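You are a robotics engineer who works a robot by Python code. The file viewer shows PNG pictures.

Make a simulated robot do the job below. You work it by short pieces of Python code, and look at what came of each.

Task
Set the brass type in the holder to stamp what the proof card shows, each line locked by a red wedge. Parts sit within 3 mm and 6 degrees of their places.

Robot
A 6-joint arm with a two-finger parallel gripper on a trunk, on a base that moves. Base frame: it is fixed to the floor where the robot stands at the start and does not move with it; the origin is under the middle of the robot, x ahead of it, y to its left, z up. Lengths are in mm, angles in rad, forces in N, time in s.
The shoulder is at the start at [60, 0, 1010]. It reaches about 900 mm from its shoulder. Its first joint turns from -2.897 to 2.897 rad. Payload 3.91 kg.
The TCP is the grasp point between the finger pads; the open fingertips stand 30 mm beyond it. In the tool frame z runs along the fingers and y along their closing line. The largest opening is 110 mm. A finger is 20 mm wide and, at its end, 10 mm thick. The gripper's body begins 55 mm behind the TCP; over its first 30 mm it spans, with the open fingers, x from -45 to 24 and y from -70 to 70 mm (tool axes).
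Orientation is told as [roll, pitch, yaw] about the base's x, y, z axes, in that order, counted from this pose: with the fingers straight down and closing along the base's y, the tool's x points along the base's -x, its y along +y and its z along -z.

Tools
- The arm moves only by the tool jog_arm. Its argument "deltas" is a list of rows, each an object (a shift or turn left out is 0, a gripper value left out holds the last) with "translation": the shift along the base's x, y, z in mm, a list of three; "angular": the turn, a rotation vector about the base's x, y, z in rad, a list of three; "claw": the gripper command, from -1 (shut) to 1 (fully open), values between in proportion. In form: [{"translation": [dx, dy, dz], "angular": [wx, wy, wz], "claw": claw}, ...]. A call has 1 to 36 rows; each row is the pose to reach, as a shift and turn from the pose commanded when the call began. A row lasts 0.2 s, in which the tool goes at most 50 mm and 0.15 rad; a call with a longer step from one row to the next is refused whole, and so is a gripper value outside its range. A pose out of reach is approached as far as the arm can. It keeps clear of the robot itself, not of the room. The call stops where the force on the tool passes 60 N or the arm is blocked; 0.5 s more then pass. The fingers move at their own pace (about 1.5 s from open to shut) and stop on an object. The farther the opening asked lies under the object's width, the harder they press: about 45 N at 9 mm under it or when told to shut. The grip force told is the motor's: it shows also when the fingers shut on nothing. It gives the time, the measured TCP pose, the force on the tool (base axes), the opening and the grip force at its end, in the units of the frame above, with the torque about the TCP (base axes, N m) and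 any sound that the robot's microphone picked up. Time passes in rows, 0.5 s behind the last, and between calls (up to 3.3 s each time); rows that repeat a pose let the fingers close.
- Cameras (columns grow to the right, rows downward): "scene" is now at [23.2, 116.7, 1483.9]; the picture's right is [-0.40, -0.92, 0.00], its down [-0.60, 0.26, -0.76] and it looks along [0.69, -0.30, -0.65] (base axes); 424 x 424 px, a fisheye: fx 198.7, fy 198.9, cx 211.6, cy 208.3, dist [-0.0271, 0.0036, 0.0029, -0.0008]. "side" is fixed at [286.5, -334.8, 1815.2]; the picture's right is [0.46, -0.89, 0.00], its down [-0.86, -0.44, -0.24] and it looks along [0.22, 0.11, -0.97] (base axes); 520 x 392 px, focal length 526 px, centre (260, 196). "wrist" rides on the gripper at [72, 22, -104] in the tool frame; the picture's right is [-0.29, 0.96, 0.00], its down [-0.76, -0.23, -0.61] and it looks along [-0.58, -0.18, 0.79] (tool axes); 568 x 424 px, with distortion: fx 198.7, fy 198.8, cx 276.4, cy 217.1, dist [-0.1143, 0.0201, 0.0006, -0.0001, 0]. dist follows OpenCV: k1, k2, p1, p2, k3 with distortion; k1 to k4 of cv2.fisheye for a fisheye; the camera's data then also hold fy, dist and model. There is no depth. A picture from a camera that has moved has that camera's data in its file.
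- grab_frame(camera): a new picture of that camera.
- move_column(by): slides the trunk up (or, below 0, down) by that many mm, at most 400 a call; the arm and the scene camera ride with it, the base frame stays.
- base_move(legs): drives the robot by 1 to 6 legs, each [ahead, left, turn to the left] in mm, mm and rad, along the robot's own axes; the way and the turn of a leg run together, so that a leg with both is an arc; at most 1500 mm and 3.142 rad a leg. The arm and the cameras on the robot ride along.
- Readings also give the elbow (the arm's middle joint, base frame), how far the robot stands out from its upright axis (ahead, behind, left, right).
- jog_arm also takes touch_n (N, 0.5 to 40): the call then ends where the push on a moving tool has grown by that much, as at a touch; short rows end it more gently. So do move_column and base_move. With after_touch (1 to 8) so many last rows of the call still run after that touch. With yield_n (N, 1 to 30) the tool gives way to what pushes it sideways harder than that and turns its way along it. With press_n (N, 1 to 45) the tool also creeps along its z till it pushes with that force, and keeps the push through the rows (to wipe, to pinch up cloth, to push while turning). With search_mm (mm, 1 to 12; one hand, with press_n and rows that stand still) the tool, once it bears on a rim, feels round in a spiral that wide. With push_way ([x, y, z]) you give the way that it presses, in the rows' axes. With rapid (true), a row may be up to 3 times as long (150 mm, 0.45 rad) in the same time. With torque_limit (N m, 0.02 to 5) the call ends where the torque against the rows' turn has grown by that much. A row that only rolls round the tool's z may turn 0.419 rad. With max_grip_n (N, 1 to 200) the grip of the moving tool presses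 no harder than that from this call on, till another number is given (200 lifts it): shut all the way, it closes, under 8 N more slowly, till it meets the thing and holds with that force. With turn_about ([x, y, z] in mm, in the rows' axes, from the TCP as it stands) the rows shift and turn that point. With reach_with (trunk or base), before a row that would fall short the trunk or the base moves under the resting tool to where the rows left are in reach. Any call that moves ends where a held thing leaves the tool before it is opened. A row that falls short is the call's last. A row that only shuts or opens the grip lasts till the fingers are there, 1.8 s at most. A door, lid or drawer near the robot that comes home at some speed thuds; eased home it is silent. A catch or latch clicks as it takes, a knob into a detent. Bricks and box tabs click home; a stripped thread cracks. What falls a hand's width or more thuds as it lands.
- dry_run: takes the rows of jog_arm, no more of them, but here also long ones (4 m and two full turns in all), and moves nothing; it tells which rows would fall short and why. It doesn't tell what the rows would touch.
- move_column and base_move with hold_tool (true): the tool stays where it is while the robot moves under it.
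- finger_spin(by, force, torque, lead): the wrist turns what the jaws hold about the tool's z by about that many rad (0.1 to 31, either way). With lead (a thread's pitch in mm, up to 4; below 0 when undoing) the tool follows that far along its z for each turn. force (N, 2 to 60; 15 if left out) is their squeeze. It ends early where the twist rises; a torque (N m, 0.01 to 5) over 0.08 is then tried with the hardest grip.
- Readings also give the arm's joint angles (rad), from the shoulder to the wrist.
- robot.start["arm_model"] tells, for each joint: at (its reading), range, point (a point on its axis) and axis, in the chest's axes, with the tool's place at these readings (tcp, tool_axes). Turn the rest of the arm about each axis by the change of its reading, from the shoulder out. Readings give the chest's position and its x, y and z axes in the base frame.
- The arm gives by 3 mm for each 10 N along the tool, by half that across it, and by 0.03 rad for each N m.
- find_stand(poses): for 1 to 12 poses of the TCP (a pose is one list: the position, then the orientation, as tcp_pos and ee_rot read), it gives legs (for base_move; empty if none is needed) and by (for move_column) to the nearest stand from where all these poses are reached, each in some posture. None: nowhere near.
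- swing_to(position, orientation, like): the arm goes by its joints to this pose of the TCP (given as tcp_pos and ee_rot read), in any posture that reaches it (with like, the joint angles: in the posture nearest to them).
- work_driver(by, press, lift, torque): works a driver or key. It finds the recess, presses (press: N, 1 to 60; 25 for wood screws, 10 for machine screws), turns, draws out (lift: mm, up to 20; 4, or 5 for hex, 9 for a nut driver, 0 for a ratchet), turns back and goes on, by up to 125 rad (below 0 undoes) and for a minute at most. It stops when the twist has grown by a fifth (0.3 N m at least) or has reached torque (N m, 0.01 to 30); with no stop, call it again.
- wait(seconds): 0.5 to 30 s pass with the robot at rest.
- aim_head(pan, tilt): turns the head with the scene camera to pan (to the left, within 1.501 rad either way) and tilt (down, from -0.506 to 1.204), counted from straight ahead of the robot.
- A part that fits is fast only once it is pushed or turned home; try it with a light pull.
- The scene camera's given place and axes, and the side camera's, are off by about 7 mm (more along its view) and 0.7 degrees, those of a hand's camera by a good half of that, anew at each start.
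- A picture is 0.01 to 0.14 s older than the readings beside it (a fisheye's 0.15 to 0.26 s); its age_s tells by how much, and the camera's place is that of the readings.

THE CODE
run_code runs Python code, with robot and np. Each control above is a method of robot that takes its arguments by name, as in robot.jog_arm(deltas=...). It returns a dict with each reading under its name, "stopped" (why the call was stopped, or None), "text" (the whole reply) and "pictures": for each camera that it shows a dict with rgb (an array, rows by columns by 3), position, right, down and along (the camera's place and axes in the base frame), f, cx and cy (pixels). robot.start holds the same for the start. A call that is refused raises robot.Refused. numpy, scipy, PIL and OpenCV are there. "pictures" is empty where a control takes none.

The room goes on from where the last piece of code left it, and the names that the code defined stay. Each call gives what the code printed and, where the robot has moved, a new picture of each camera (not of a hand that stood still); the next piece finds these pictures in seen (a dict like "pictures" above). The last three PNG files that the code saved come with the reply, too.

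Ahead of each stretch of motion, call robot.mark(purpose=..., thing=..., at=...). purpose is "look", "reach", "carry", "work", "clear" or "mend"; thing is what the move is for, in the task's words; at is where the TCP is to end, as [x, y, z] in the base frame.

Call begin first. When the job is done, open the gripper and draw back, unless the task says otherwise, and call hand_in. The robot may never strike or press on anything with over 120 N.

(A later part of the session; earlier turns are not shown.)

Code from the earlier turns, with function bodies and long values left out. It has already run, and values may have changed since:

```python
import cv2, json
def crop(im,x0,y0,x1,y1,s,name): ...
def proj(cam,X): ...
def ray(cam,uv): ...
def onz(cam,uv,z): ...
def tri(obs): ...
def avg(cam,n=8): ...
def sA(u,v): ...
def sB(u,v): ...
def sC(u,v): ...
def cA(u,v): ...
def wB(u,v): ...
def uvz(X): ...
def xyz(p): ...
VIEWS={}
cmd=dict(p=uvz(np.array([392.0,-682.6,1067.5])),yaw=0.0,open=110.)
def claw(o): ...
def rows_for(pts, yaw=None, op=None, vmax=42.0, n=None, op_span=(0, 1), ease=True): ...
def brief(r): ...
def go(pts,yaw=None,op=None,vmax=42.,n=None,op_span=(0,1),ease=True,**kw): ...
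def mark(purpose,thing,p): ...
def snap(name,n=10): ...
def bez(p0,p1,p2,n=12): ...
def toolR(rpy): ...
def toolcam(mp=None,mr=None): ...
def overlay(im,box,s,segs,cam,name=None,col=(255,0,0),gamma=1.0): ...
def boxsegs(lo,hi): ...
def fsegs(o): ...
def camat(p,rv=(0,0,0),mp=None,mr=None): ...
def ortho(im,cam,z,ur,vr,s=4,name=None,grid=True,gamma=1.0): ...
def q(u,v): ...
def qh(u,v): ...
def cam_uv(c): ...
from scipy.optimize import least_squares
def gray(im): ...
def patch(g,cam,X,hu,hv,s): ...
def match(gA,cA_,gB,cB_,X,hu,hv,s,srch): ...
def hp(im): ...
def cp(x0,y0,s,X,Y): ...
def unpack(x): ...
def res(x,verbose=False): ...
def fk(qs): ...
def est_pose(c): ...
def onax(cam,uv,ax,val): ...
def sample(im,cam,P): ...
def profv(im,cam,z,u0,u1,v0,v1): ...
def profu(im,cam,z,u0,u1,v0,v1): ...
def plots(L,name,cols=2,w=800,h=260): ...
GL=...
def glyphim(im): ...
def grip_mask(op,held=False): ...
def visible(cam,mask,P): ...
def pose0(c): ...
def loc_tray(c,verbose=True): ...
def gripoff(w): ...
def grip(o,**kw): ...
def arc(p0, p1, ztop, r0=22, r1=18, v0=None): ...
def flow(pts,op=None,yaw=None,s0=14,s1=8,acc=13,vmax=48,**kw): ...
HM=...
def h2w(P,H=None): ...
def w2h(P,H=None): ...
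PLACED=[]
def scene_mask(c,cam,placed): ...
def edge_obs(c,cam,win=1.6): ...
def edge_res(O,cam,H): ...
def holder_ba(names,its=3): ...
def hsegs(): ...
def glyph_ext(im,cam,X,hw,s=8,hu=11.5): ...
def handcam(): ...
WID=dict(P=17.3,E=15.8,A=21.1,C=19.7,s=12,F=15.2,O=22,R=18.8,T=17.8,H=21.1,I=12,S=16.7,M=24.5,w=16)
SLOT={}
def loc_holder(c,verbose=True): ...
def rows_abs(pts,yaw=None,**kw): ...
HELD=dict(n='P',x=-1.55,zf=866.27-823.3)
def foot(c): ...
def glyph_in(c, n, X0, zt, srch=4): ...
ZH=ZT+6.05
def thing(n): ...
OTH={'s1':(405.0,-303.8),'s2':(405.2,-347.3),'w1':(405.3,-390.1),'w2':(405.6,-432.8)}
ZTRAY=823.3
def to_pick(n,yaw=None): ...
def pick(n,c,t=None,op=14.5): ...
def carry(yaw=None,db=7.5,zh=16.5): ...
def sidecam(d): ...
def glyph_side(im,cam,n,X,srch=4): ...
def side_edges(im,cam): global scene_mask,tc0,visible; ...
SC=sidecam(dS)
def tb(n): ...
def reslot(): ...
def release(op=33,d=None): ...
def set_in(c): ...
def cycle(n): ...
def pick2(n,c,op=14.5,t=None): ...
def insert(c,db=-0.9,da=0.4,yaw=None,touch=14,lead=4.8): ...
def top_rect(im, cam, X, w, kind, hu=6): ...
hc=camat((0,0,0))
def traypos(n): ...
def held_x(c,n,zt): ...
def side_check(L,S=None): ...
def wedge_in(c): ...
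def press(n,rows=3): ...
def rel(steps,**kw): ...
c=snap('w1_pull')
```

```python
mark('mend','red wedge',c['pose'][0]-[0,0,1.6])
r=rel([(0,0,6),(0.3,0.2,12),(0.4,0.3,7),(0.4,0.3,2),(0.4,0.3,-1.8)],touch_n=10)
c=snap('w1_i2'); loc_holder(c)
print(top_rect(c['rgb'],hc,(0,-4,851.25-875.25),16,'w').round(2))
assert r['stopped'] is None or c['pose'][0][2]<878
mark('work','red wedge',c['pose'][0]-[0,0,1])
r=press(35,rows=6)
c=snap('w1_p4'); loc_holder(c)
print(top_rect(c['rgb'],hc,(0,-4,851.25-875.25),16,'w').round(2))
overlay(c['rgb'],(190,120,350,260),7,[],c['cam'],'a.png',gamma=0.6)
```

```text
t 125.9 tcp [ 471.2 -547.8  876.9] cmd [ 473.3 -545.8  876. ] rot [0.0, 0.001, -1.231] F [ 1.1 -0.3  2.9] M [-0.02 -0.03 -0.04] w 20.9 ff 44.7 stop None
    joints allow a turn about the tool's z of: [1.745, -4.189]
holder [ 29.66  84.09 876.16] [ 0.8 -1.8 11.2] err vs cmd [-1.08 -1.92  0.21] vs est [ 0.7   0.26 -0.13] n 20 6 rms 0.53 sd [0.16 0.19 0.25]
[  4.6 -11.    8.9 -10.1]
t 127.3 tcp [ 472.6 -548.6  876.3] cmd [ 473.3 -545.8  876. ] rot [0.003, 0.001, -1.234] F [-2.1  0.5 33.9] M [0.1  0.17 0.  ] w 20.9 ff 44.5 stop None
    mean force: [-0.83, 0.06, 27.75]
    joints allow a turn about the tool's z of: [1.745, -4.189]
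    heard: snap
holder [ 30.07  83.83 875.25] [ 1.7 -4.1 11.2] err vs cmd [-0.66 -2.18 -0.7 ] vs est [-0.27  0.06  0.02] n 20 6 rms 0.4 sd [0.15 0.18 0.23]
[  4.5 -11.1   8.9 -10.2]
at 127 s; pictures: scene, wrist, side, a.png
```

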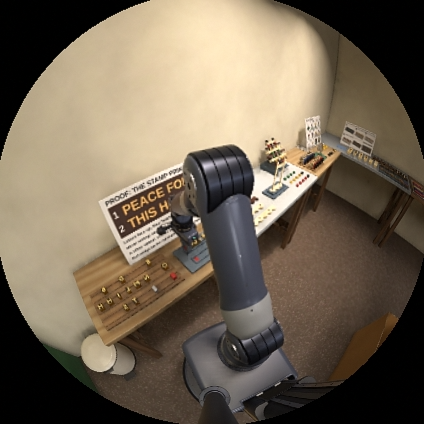

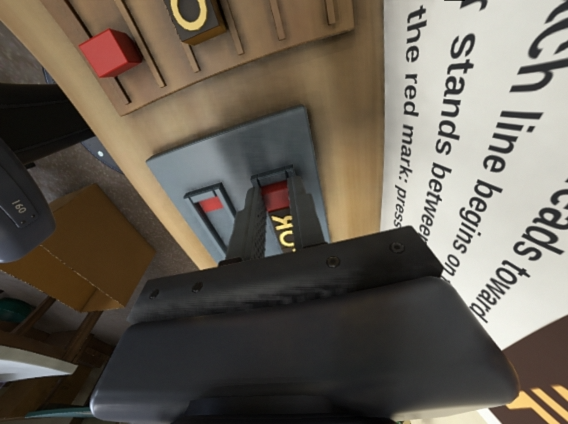

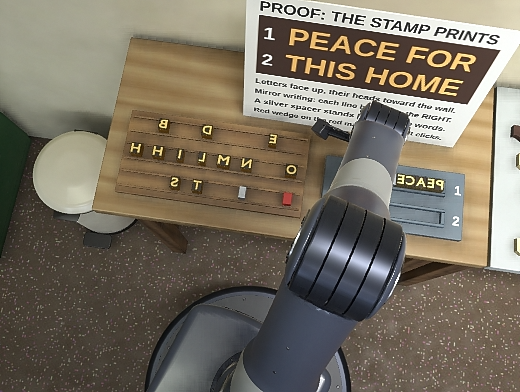

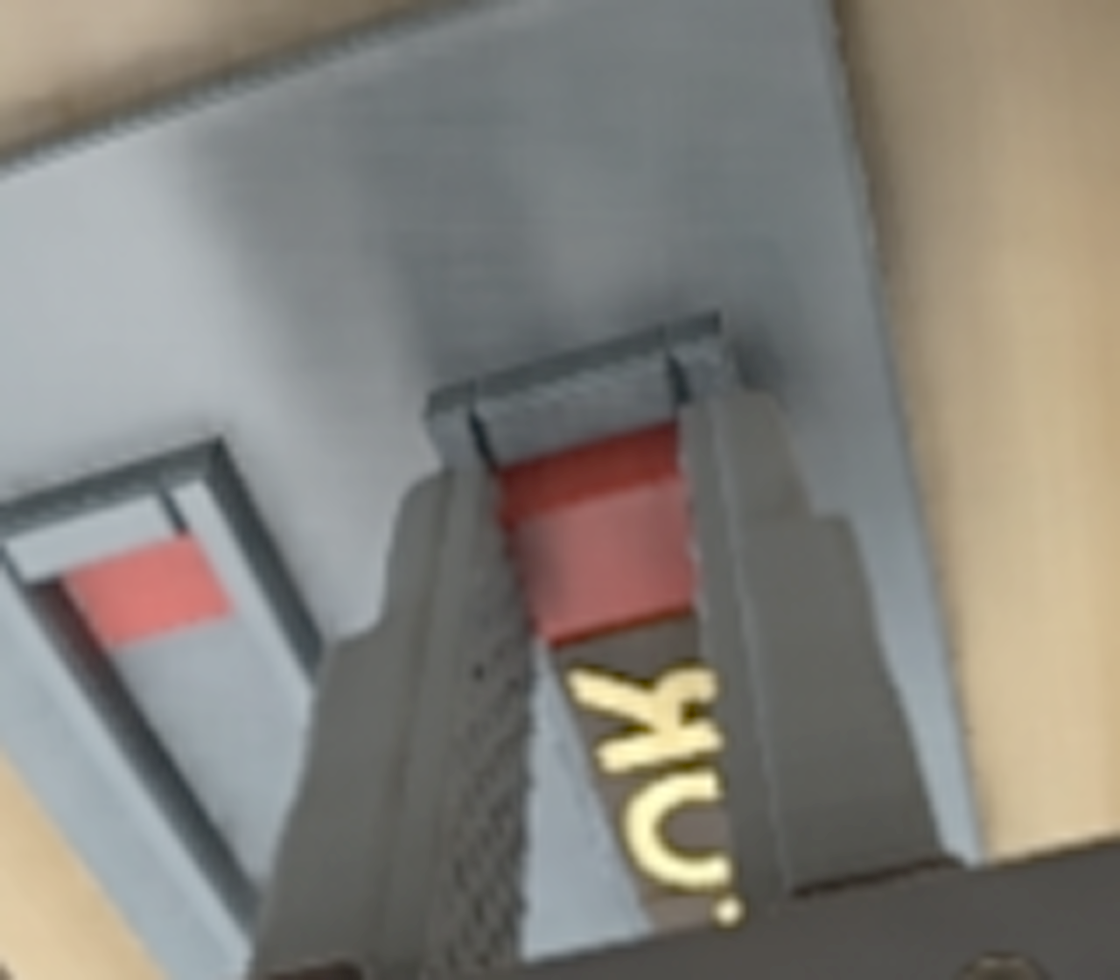

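```python
r=rel([(0,0,5),(0,0,9),(0,0,10.5)])
print(r['wrist_force'])
```

```text
t 128.1 tcp [ 472.7 -548.6  876.3] cmd [ 473.3 -545.8  886.4] rot [-0.002, 0.002, -1.232] F [0.5 0.  7.9] M [ 0.05 -0.01  0.  ] w 20.9 ff 44.8 stop None
    joints allow a turn about the tool's z of: [1.745, -4.189]
[0.5, 0.2, 7.9]
at 128 s; pictures: scene, wrist, side
```

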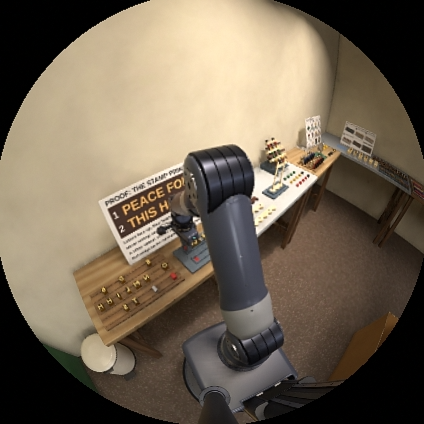

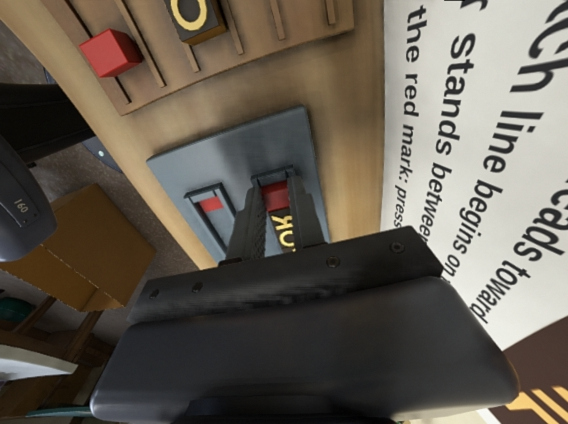

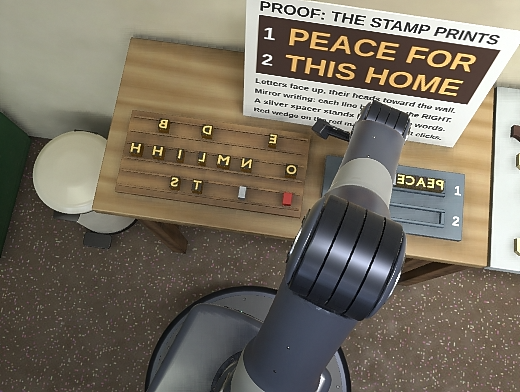

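```python
cmd['p'][2]=875.25-2.5
r=rel([(0,0,2,5),(0,0,2.3,5),(0,0,2.6,5),(0,0,3.6,5),(0,0,4.6,5),(0,0,5.6,5)],max_grip_n=1.3)
c=snap('w1_pull2'); loc_holder(c)
z=c['pose'][0][2]
for vw in('w1_p4','w1_pull2'):
    v_=VIEWS[vw]; print(vw,top_rect(v_['rgb'],v_['cam'],h2w([HM['c1'],80,851.25]),16,'w').round(2))
overlay(c['rgb'],(190,120,350,260),7,[],c['cam'],'a.png',gamma=0.6)
```

```text
t 129.5 tcp [ 472.1 -547.3  876.9] cmd [ 473.3 -545.8  878.4] rot [0.0, 0.004, -1.233] F [1.2 0.4 0.6] M [ 0.   -0.09  0.  ] w 21.5 ff 4.6 stop None
    joints allow a turn about the tool's z of: [1.745, -4.189]
    heard: pop
holder [ 29.33  84.15 877.07] [ 4.2 -4.8 10.5] err vs cmd [-1.41 -1.86 -1.28] vs est [ 0.46  0.46 -0.18] n 20 6 rms 0.49 sd [0.15 0.18 0.24]
w1_p4 [-543.43 -559.13  481.65  462.65]
w1_pull2 [-544.03 -559.93  481.55  461.35]
at 130 s; pictures: scene, wrist, side, a.png
```

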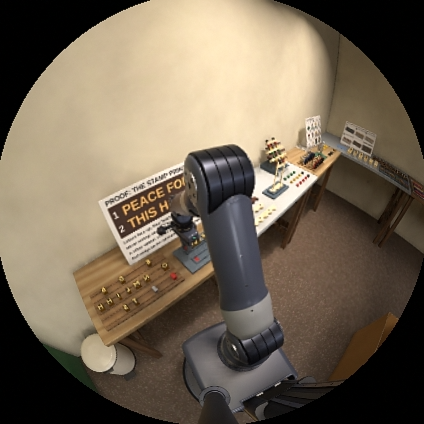

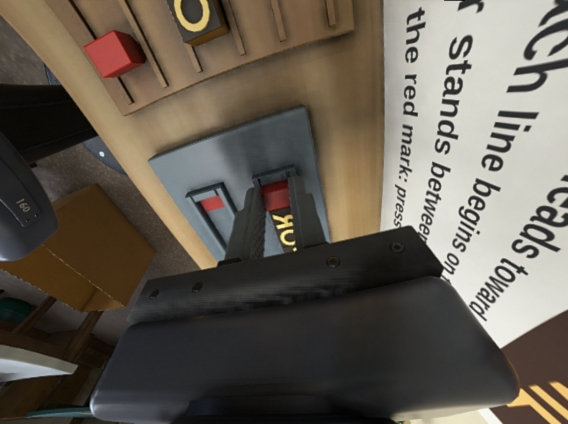

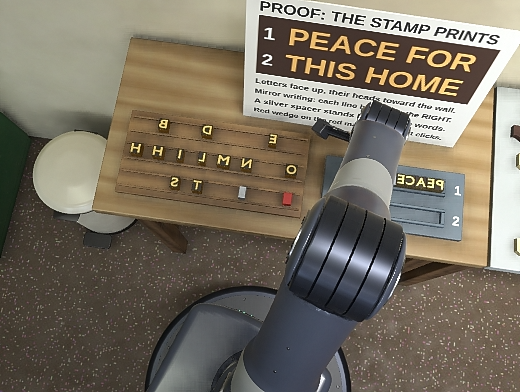

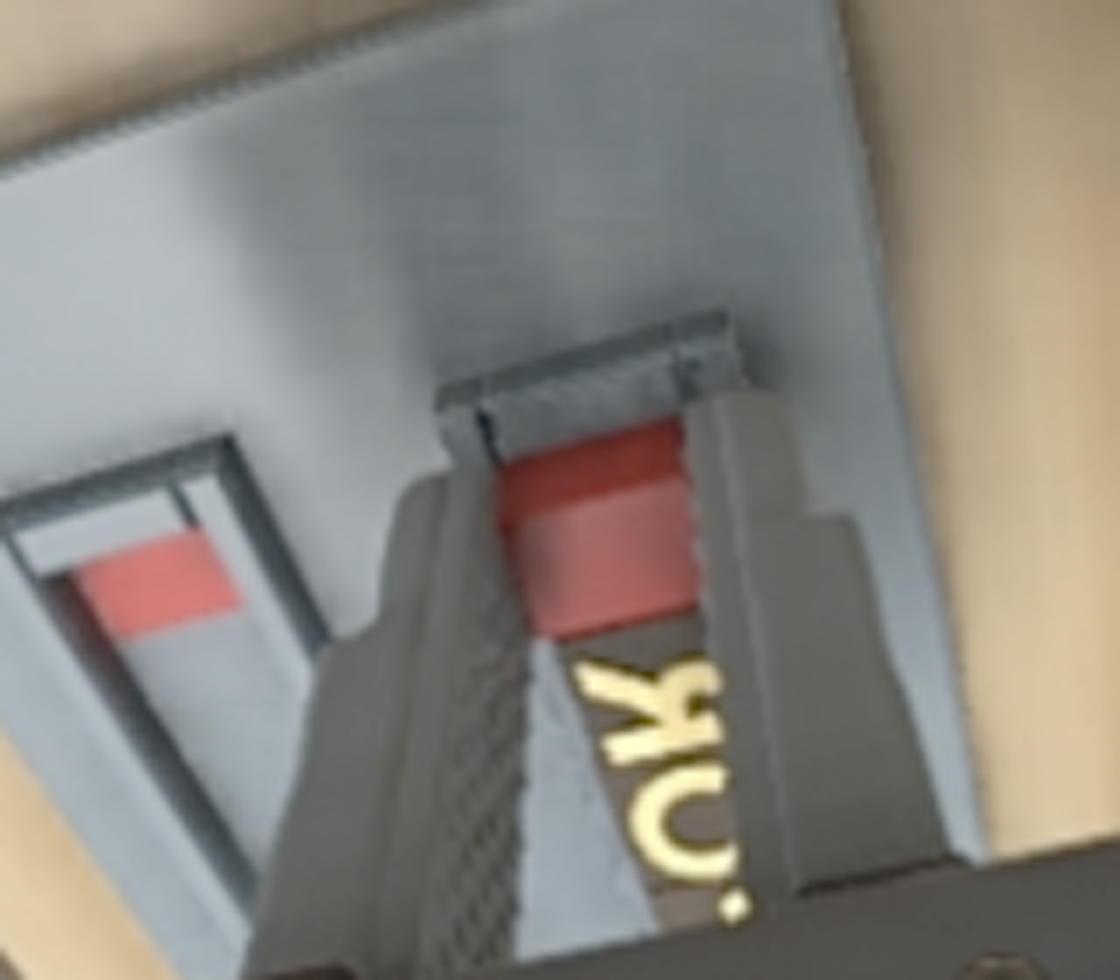

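```python
mark('mend','red wedge',c['pose'][0]-[0,0,1.8])
r=rel([(0,0,0,5),(0,0,0,5),(0.3,0,6,5),(0.7,0,12,5),(0.7,0,7,5),(0.7,0,2,5),(0.7,0,-2.3,5)],max_grip_n=200)
c=snap('w1_i3'); loc_holder(c)
print(top_rect(c['rgb'],hc,(0,-4,851.25-875.25),16,'w').round(2))
assert r['stopped'] is None and c['pose'][0][2]<878 and r['finger_force']>40
mark('work','red wedge',c['pose'][0]-[0,0,1])
r=press(30,rows=6)
c=snap('w1_p5'); loc_holder(c)
print(top_rect(c['rgb'],hc,(0,-4,851.25-875.25),16,'w').round(2))
```

```text
t 131.3 tcp [ 473.2 -546.8  876.2] cmd [ 474.  -545.8  876. ] rot [-0.003, 0.004, -1.233] F [-1.1 -1.2  0.5] M [-0.04 -0.04 -0.02] w 20.9 ff 40.7 stop None
    joints allow a turn about the tool's z of: [1.745, -4.189]
holder [ 30.23  84.11 876.54] [ 5.  -1.  11.1] err vs cmd [-1.2  -1.9   0.49] vs est [ 0.28 -0.12 -0.11] n 21 6 rms 0.47 sd [0.15 0.18 0.24]
[  4.5 -11.1   9.  -10.1]
t 132.8 tcp [ 473.  -547.7  874.3] cmd [ 474.  -545.8  876. ] rot [-0.002, 0.001, -1.232] F [-2.3 -2.2 27.4] M [-0.13  0.24  0.  ] w 20.9 ff 41.2 stop None
    mean force: [-2.72, -0.12, 23.7]
    joints allow a turn about the tool's z of: [1.745, -4.189]
    heard: snap
holder [ 30.12  83.79 875.31] [ 2.3 -2.1 11.1] err vs cmd [-1.32 -2.22 -0.74] vs est [-0.08  0.06  0.34] n 20 6 rms 0.43 sd [0.15 0.18 0.24]
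[  4.5 -11.2   9.  -10.2]
at 133 s; pictures: scene, wrist, side
```

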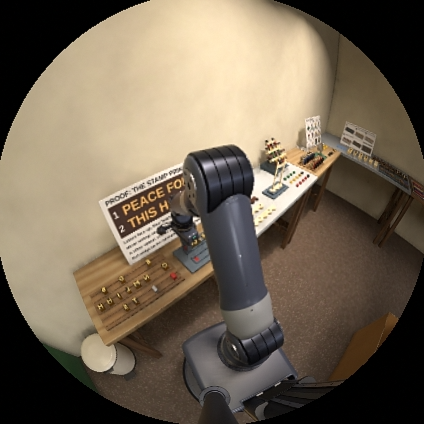

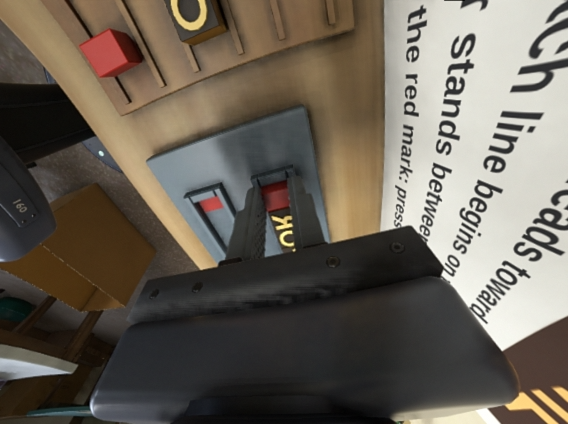

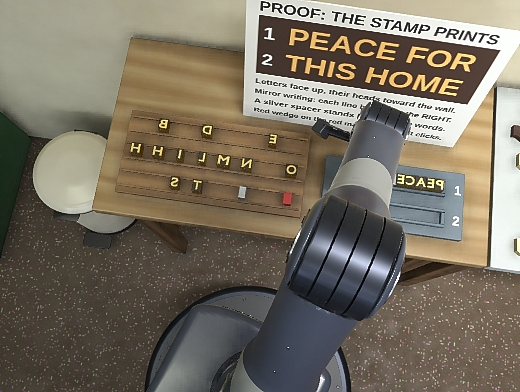

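```python
def fz(r):
    for l in r['text'].split('\n'):
        if l.startswith('mean force'): return json.loads(l.split(':')[1])[2]
    return r['wrist_force'][2]
def ease_pull(F0,target=-1.3):
    d=(F0-6.5)/2.6
    r=rel([(0,0,d*0.55),(0,0,d*0.9),(0,0,d)]); F=r['wrist_force'][2]
    for i in range(4):
        if 'pop' in r['text'] or F<target+0.5: break
        d=(F-target)/3.2
        r=rel([(0,0,d*0.5),(0,0,d*0.85),(0,0,d)]); F=r['wrist_force'][2]
    return r
r=ease_pull(27.4)
c=snap('w1_pull3'); loc_holder(c)
print([robot.grab_frame(camera='wrist').get('wrist_force') for i in range(2)])
```

```text
t 133.6 tcp [ 473.1 -547.8  874.3] cmd [ 474.  -545.8  884.1] rot [-0.003, 0.002, -1.232] F [-0.5  2.1 10. ] M [-0.05  0.12  0.02] w 20.9 ff 40.9 stop None
    joints allow a turn about the tool's z of: [1.745, -4.189]
t 134.3 tcp [ 473.1 -547.8  874.3] cmd [ 474.  -545.8  887.6] rot [-0.003, 0.001, -1.232] F [ 0.5 -2.4  0.9] M [-0.15  0.04  0.02] w 20.9 ff 40.3 stop None
    joints allow a turn about the tool's z of: [1.745, -4.189]
t 135.0 tcp [ 473.1 -547.8  874.3] cmd [ 474.  -545.8  888.3] rot [-0.002, 0.002, -1.232] F [ 1.5 -0.4 -2. ] M [-0.1  -0.03  0.  ] w 20.9 ff 40.5 stop None
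    joints allow a turn about the tool's z of: [1.745, -4.189]
holder [ 30.12  83.78 875.28] [ 2.4 -1.3 12.9] err vs cmd [ -1.31  -2.23 -13.03] vs est [ 0.7  -0.11 -0.02] n 20 6 rms 0.41 sd [0.15 0.18 0.23]
[None, None]
at 135 s; pictures: scene, wrist, side
```

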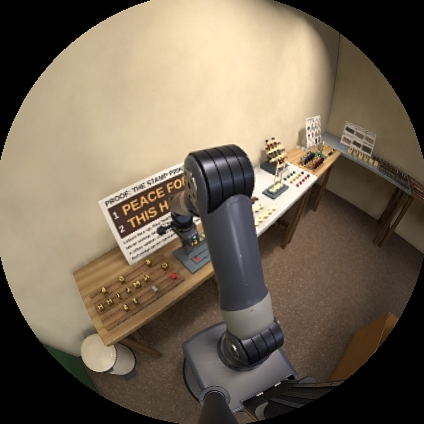

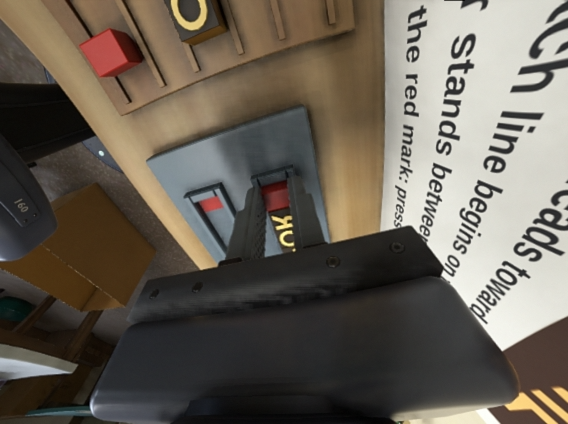

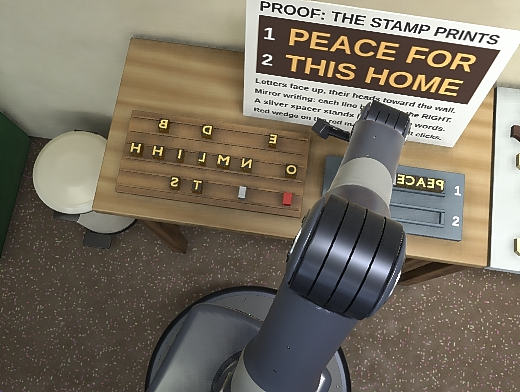

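```python
cmd['p'][2]=876.6
mark('clear','red wedge',cmd['p']-[0,0,0.8])
r=rel([(0,0,-0.8),(0,0,-0.8,33)])
c=snap('w1_r'); PLACED.append(('1',80,15.5,850)); loc_holder(c)
print(top_rect(c['rgb'],c['cam'],h2w([HM['c1'],80,851.25]),16,'w').round(2))
overlay(c['rgb'],(190,120,350,260),6,[],c['cam'],'c.png',gamma=0.6)
assert 'pop' not in r['text']
def traypos(n):
    u,v=OTH[n] if n in OTH else GL[n][:2]
    return np.array([u,v+max(0,(13.5 if WID[n[0]]>13 else 12.8)-WID[n[0]]/2),ZTRAY+(47.5 if n[0]=='w' else 46.5)])
def to_pick(n,yaw=None):
    t=traypos(n); mark('reach',thing(n),t); hov=t+[0,0,21]
    r=flow(arc(cmd['p'].copy(),hov+[0.5,0,-0.5],904,r0=24,r1=12),op=33,yaw=yaw,s0=16,s1=10)
    c=snap(n+'_h'); loc_tray(c); print('target',t.round(1)); return c
c=to_pick('T')
S4=side_check('1')
ortho(S4['rgb'],SC,ZH,(390,505),(-745,-525),6,'a.png')
```

```text
t 135.7 tcp [ 471.6 -548.2  874.5] cmd [ 474.  -545.8  875.8] rot [-0.001, 0.0, -1.238] F [0.3 0.1 0.1] M [ 0.05 -0.02  0.03] w 32.6 ff 0.0 stop None
    joints allow a turn about the tool's z of: [1.745, -4.189]
holder [ 29.32  83.99 874.98] [ 0.8 -1.6  3.6] err vs cmd [-2.12 -2.02 -0.82] vs est [-0.08  0.41  0.32] n 13 5 rms 0.48 sd [0.23 0.22 0.34]
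[-543.53 -559.33  484.75  460.35]
t 138.6 tcp [ 404.4 -256.6  888.6] cmd [ 405.  -256.4  890.3] rot [-0.001, 0.0, -1.238] F [-0.2 -0.6 -0.9] M [-0.02  0.01 -0.01] w 32.6 ff 0.1 stop None
    joints allow a turn about the tool's z of: [0.873, -4.887]
loc [ 403.96 -257.53  888.31] [ 2.9 -1.7  4.8] err vs cmd [-1.04 -1.12 -1.99] vs est [-0.54 -0.3  -0.47] fk-cmd [-0.26 -0.97 -0.84] ['D', 'H2', 'I', 'L', 'M', 'S', 'T'] rms px 0.07
target [ 404.5 -256.4  869.8]
P [  0.05 -78.81] slot -78.6 0.93
E1 [  0.11 -62.47] slot -62.0 0.93
A [ -0.05 -44.43] slot -43.5 0.96
C [ -0.2  -24.04] slot -23.1 0.96
E2 [-0.06 -6.34] slot -5.3 0.93
F [-0.5  22.05] slot 22.3 0.88
O1 [-0.3  41.16] slot 41.4 0.93
R [ 0.13 61.34] slot 61.8 0.94
at 139 s; pictures: scene, wrist, side, c.png, a.png
```

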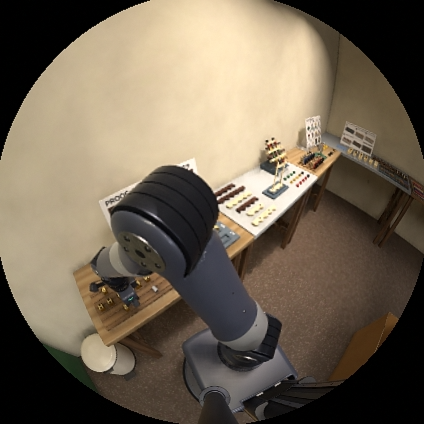

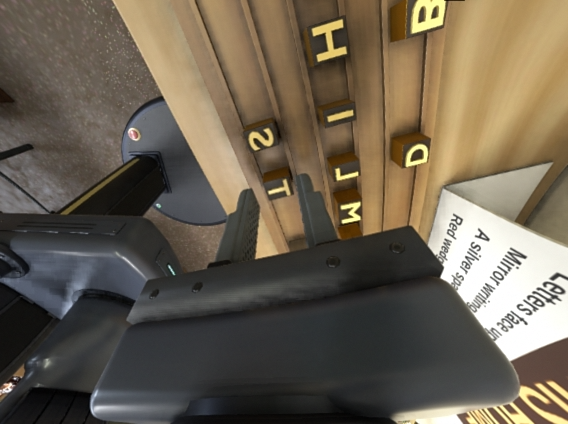

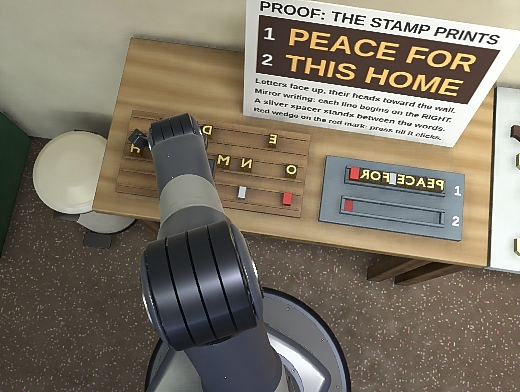

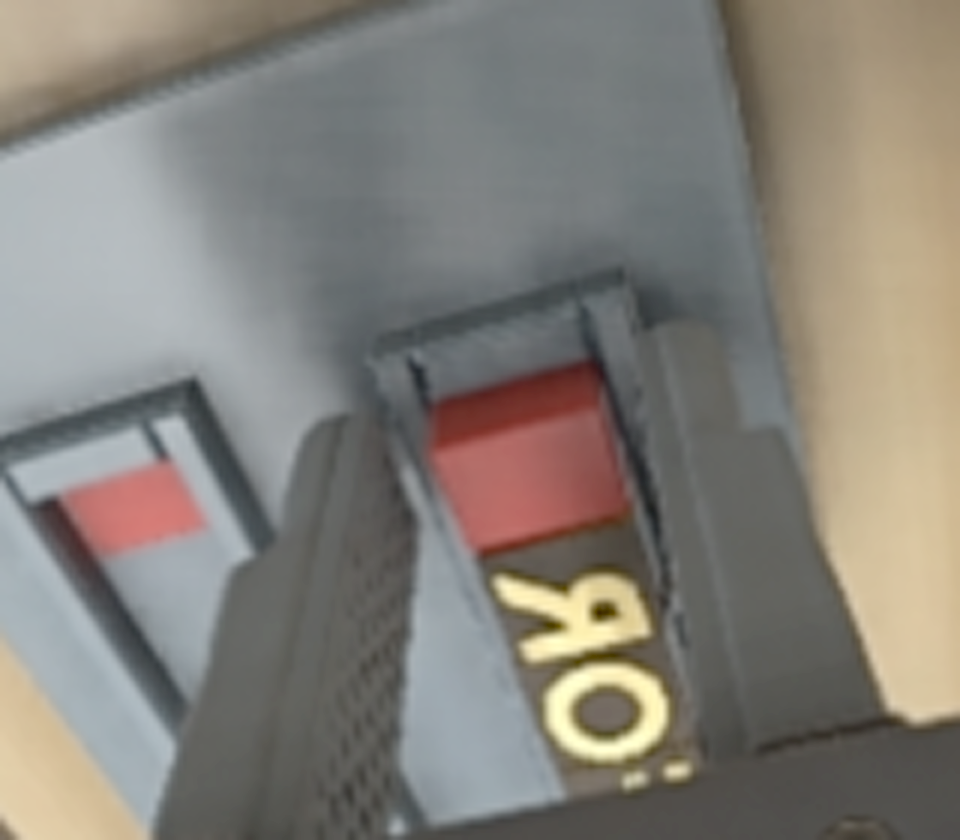

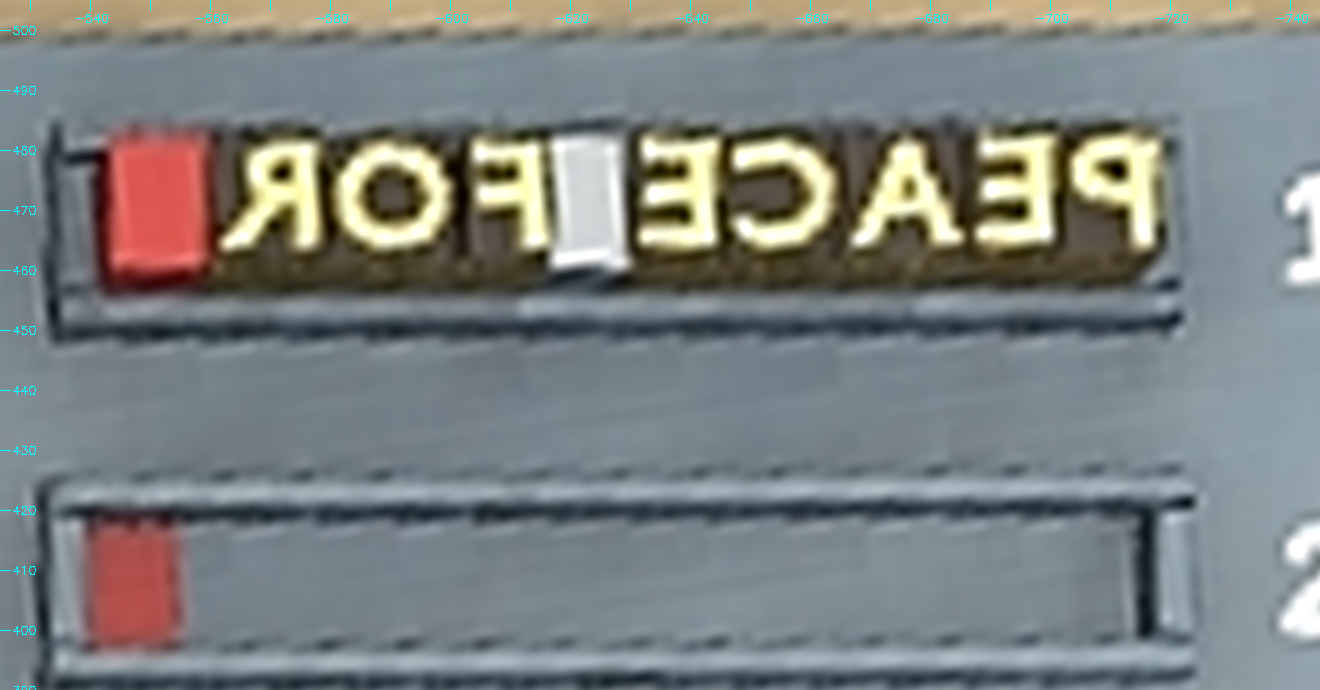

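```python
ZF=829.0
def carry(yaw=None,db=7.5,zh=17.5):
    n=HELD['n']; L,b=SLOT[n]; tc=b-HELD['x']; a=HM['c'+L]
    zt=ZF+HELD['zf']; mark('carry',thing(n),h2w([a,tc,zt]))
    end=h2w([a,tc+db,zt+zh-1.5]); top=915.
    k1=h2w([a,tc+db+24,top-3]); k0=h2w([a,tc+db+70,top])
    p0=cmd['p'].copy(); up=np.array([p0[0],p0[1],top]); d=k0-up; Ld=np.linalg.norm(d); d/=Ld
    l=min(55,Ld*0.6)
    P=[up-[0,0,20]]+bez(up-[0,0,20],up,up+d*l)+bez(up+d*max(l,Ld-40),k0,(k0+k1)/2)+bez((k0+k1)/2,k1,end)
    r=flow(P,yaw=yaw,s0=15,s1=7,acc=11)
    c=snap(n+'_c'); loc_holder(c); print('foot',foot(c).round(2),'slot',SLOT[n]); return c
g=pick2('T',c); crop(g['rgb'],220,140,360,260,5,'b.png')
assert 20.3<g['read']['grip_width']<22.5 and HELD['x']-WID['T']/2<-10.5 and HELD['zf']>44.5
c=carry()
overlay(c['rgb'],(170,60,400,260),5,hsegs(),c['cam'],'a.png',gamma=0.6)
```

```text
t 140.5 tcp [ 403.3 -256.   869.9] cmd [ 405.2 -255.4  870.5] rot [0.002, 0.0, -1.237] F [2.4 1.8 0.5] M [ 0.06 -0.07 -0.01] w 21.3 ff 30.9 stop None
    joints allow a turn about the tool's z of: [0.873, -4.887]
loc [ 402.95 -256.9   869.01] [ 1.6 -2.4  5.1] err vs cmd [-2.26 -1.46 -1.53] vs est [-0.01 -0.5  -0.8 ] fk-cmd [-2.2  -1.81 -0.87] ['D', 'H2', 'I', 'L', 'S'] rms px 0.08
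held x -4.28 y -0.33 ncc 0.93 expected -4.12 tips over foot 15.7
t 144.3 tcp [ 413.1 -702.8  890.6] cmd [ 413.4 -701.2  890.7] rot [0.0, -0.002, -1.236] F [-0.5  0.1 -0.3] M [-0.01  0.    0.  ] w 21.3 ff 30.3 stop None
    joints allow a turn about the tool's z of: [2.094, -3.84]
holder [-30.59 -71.16 890.39] [ 0.6 -0.7  6.2] err vs cmd [-0.63 -2.15 -0.33] vs est [ 0.18 -0.42 -0.12] n 42 6 rms 1.52 sd [0.13 0.34 0.21]
foot [-30.56 -75.02 844.67] slot ('2', -80.39999999999999)
at 144 s; pictures: scene, wrist, side, b.png, a.png
```

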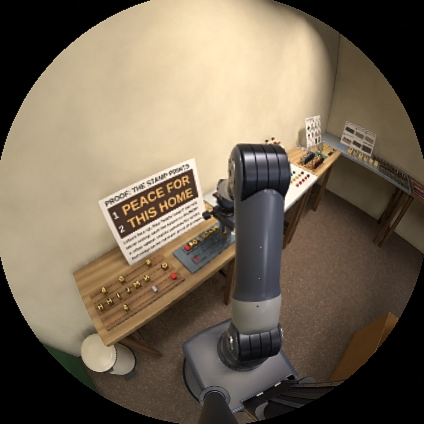

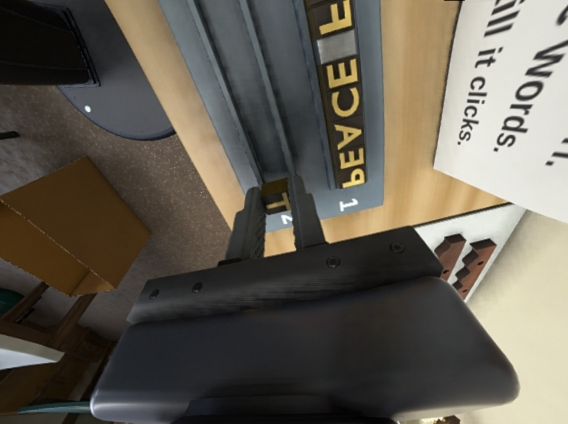

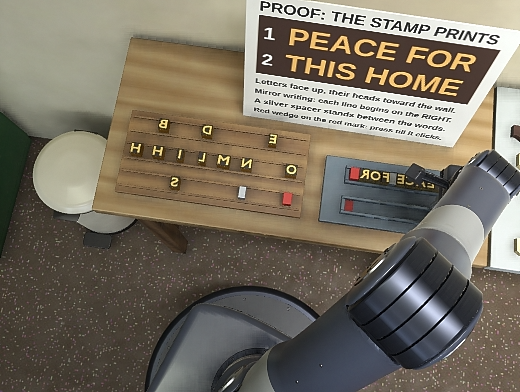

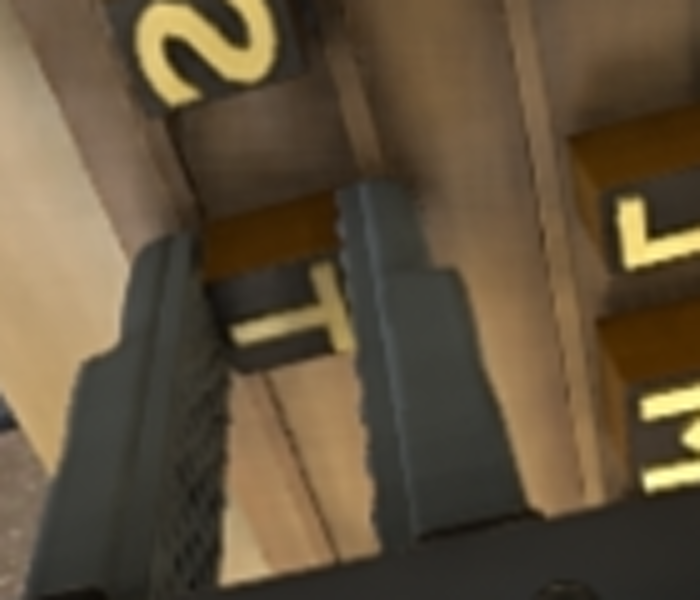

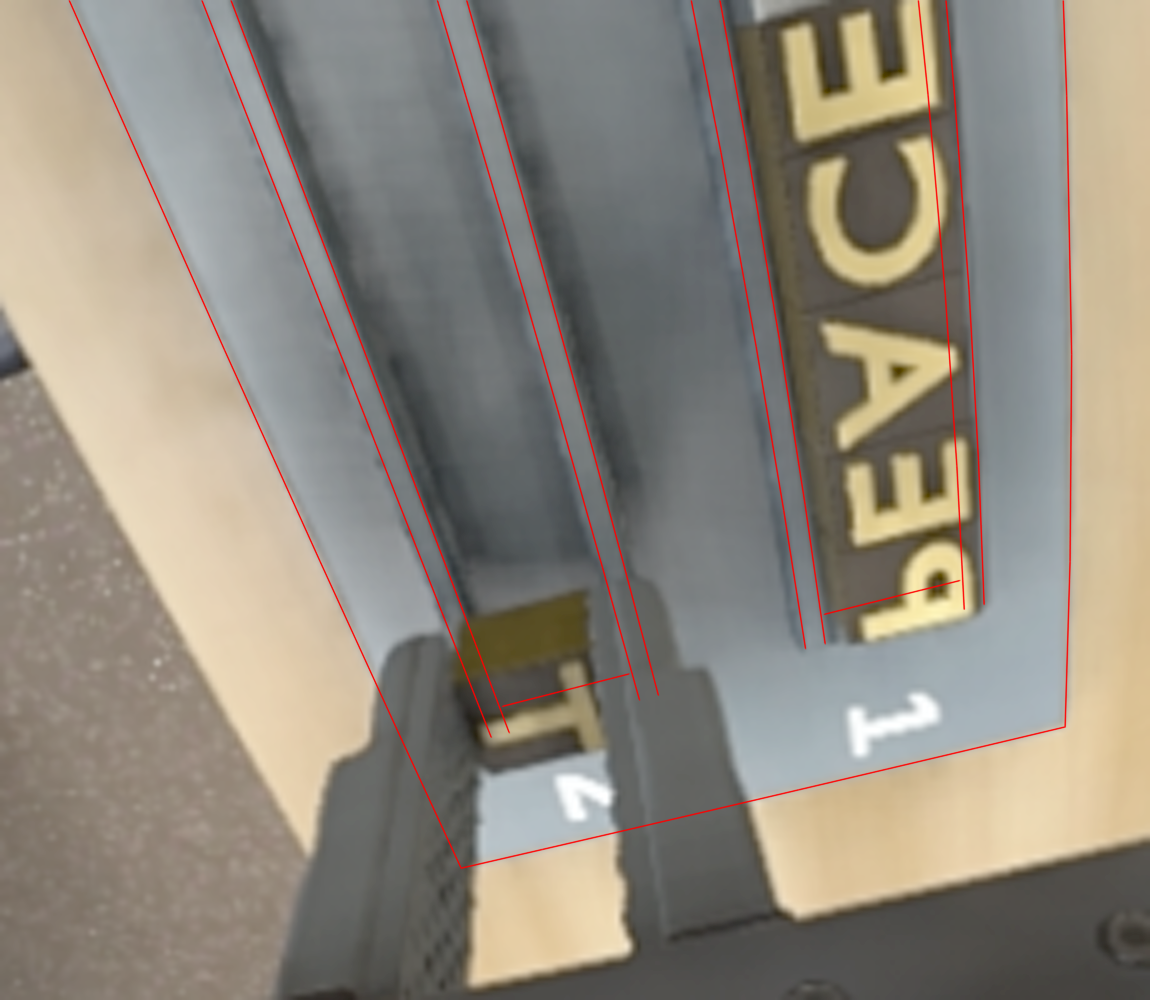

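```python
def insert(c,db=-0.7,da=0.3,yaw=None,touch=14,lead=4.8):
    L,b=SLOT[HELD['n']]; f=foot(c); a=HM['c'+L]+da; e=c['pose'][0]-cmd['p']
    zp=ZF-0.7*(1.2-e[2]); lagv=(0.2-0.7*e[1]); b+=db-lagv; lead=min(lead+max(lagv,0),f[1]-b-1)
    W=[(a,b+lead+0.8,zp+12),(a,b+lead,zp+6.5),(a,b+lead*0.6,zp+3),(a,b+lead*0.1,zp+2.2),(a,b,zp+1.6),(a,b+0.3,zp-0.6)]
    r=rows_abs([cmd['p']+h2w(w)-h2w(f) for w in W],yaw=yaw,touch_n=touch)
    c=snap(HELD['n']+'_i'); loc_holder(c); f=foot(c); print('foot',f.round(2),'off slot',round(f[1]-SLOT[HELD['n']][1],2)); return c
def set_in(c):
    f=foot(c); L,b=SLOT[HELD['n']]
    assert abs(f[0]-HM['c'+L])<3 and 4<f[1]-b<11 and 841<f[2]<850
    c=insert(c); f=foot(c)
    assert c['read']['stopped'] is None and f[2]<833 and abs(f[1]-b)<2.0
    return release(d=(0,0,-(f[2]-829.0)) if f[2]>830.8 and c['read']['wrist_force'][2]<2.5 else None)
def cycle(n):
    c=to_pick(n); assert np.abs(c['pose'][0]-traypos(n)-[0,0,21]).max()<5
    g=pick2(n,c); crop(g['rgb'],220,140,360,260,5,'b.png')
    assert 20.3<g['read']['grip_width']<22.5 and HELD['x']-WID[n[0]]/2<-10.3 and HELD['zf']>44.3
    c=carry(); return set_in(c)
c=set_in(c)
```

```text
t 145.9 tcp [ 413.8 -708.3  873.6] cmd [ 414.3 -708.6  873.4] rot [-0.001, 0.007, -1.235] F [-0.7  5.8  1.5] M [ 0.15  0.   -0.02] w 21.3 ff 31.4 stop None
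    joints allow a turn about the tool's z of: [2.094, -3.84]
holder [-29.96 -76.99 873.64] [8.8 0.4 5.7] err vs cmd [-0.9  -0.5   0.26] vs est [0.33 0.09 0.23] n 42 6 rms 2.32 sd [0.11 0.31 0.19]
foot [-29.97 -80.48 827.89] off slot -0.08
t 147.3 tcp [ 413.9 -708.3  874.2] cmd [ 414.3 -708.6  873.4] rot [-0.004, 0.008, -1.234] F [-0.5 -0.2 -0.4] M [ 0.    0.01 -0.01] w 33.2 ff 0.0 stop None
    mean force: [-0.07, -0.06, -0.15]
    joints allow a turn about the tool's z of: [2.094, -3.84]
holder [-29.78 -77.59 873.41] [12.3  2.1  6.2] err vs cmd [-0.72 -1.1   0.03] vs est [ 0.41 -0.23 -0.15] n 43 7 rms 2.36 sd [0.11 0.31 0.19]
  T [-30.35 -79.4 ] slot -80.4 0.87
at 147 s; pictures: scene, wrist, side, a.png
```

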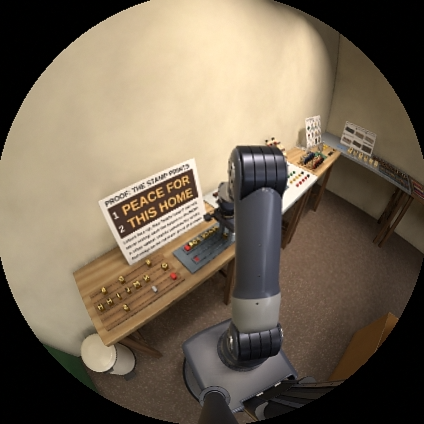

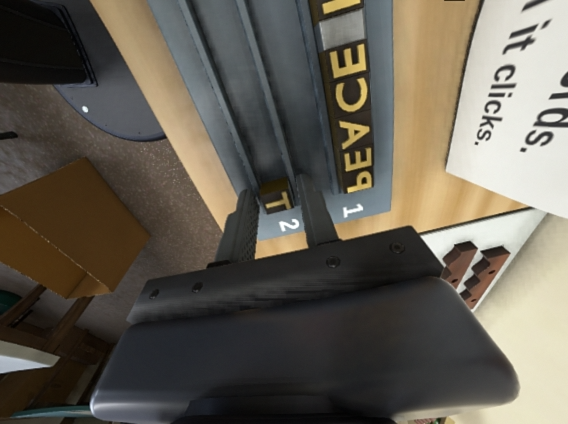

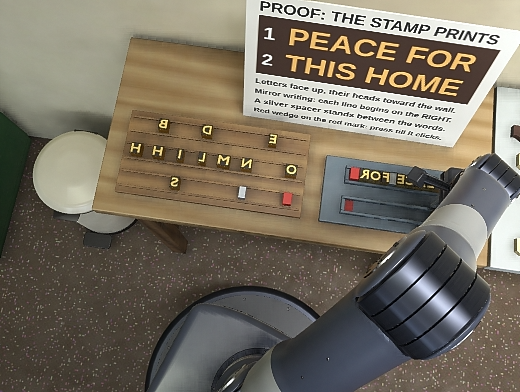

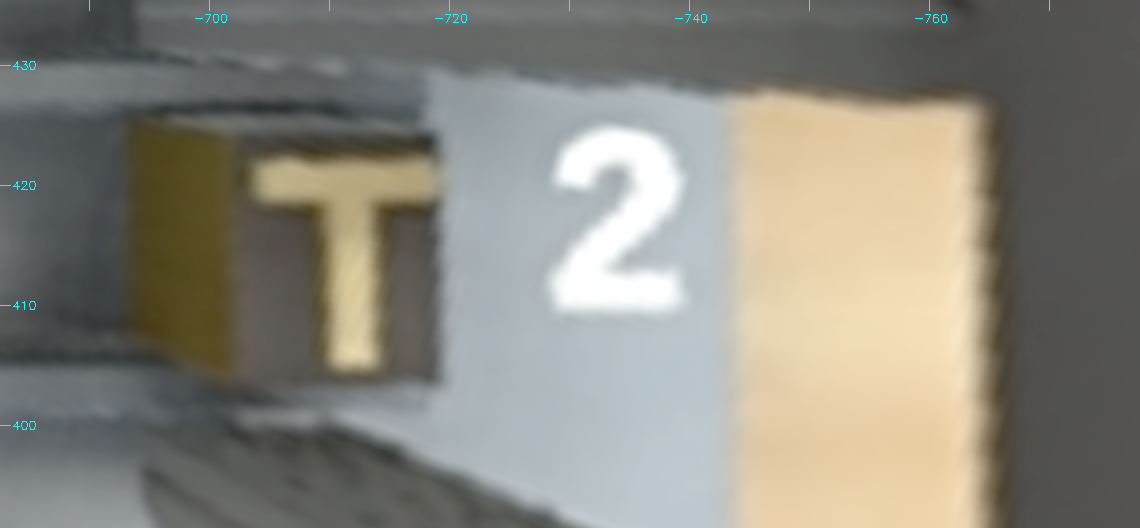

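```python
ZH=854.1; ZF=828.4
def loc_holder(c,verbose=True):
    c['placed']=list(PLACED); p0,rv0=pose0(c); p,rv=p0,rv0; x0=np.zeros(6)
    for win,loss in((3.0,'soft_l1'),(1.6,'cauchy'),(1.3,'cauchy')):
        O=edge_obs(c,camat(p,rv),win)
        s=least_squares(lambda d:np.r_[edge_res(O,camat(p0+d[:3],rv0+d[3:]*1e-3),HM),d[:3]/1.0,d[3:]/1.5],x0,loss=loss); x0=s.x
        p=p0+s.x[:3]; rv=rv0+s.x[3:]*1e-3
    c['pose']=(p,rv); c['cam']=camat(p,rv); c['prior']=(p0,rv0); c['ps']=(1.0,1.5)
    if verbose: print('holder',w2h(p).round(2),(rv*1e3).round(1),'err vs cmd',(p-c['cmd']['p']).round(2),'vs est',s.x[:3].round(2),'n',len(O),sum(o[0][0] for o in O),'med',np.median(np.abs(s.fun)).round(2))
    return p,rv
loc_holder(VIEWS['T_i']); loc_holder(VIEWS['T_r'])
c=cycle('H1')
```

```text
holder [-30.02 -77.07 873.48] [ 8.4 -0.4  6.1] err vs cmd [-0.97 -0.57  0.11] vs est [0.27 0.02 0.08] n 40 6 med 0.26
holder [-29.86 -77.64 873.3 ] [11.6  1.3  6.4] err vs cmd [-0.8  -1.14 -0.07] vs est [ 0.33 -0.27 -0.25] n 41 7 med 0.34
t 151.5 tcp [ 459.8 -130.8  887.4] cmd [ 460.1 -128.9  890.3] rot [0.001, 0.001, -1.236] F [ 0.6 -0.5  0.8] M [-0.01  0.01 -0.01] w 33.2 ff 0.0 stop None
    joints allow a turn about the tool's z of: [0.698, -5.061]
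loc [ 459.64 -132.74  886.92] [ 2.4 -3.2  8.8] err vs cmd [-0.43 -3.87 -3.38] vs est [-0.08 -0.4  -0.57] fk-cmd [-0.04 -4.54 -2.78] ['B', 'H1'] rms px 0.09
target [ 459.6 -128.9  869.8]
t 153.1 tcp [ 460.2 -130.1  869.4] cmd [ 460.  -127.4  871. ] rot [-0.001, 0.001, -1.236] F [-1.3 -0.3  0.1] M [-0.04  0.04  0.02] w 21.5 ff 31.6 stop None
    joints allow a turn about the tool's z of: [0.698, -5.061]
loc [ 459.59 -130.71  868.75] [ 0.6 -0.9  8.8] err vs cmd [-0.44 -3.36 -2.21] vs est [0. 0. 0.] fk-cmd [-0.32 -3.8  -1.7 ] [] rms px None
held x -0.94 y -0.67 ncc 0.96 expected -1.11 tips over foot 15.5
t 157.4 tcp [ 413.1 -689.   890. ] cmd [ 413.3 -685.   889.9] rot [-0.001, 0.001, -1.236] F [-0.6  0.2 -2. ] M [-0.01  0.01  0.  ] w 21.4 ff 31.9 stop None
    joints allow a turn about the tool's z of: [1.92, -3.84]
holder [-30.08 -57.06 889.36] [ 2.  -1.7  6.2] err vs cmd [-0.11 -4.21 -0.49] vs est [ 0.8  -0.06  0.1 ] n 46 7 med 0.29
foot [-30.01 -57.51 843.91] slot ('2', -60.89999999999999)
Traceback (most recent call last):
  File "code68", line 13, in <module>
    c=cycle('H1')
  File "code67", line 18, in cycle
    c=carry(); return set_in(c)
                      ~~~~~~^^^
  File "code67", line 10, in set_in
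    assert abs(f[0]-HM['c'+L])<3 and 4<f[1]-b<11 and 841<f[2]<850
           ^^^^^^^^^^^^^^^^^^^^^^^^^^^^^^^^^^^^^^^^^^^^^^^^^^^^^^
AssertionError
at 157 s; pictures: scene, wrist, side, b.png
```

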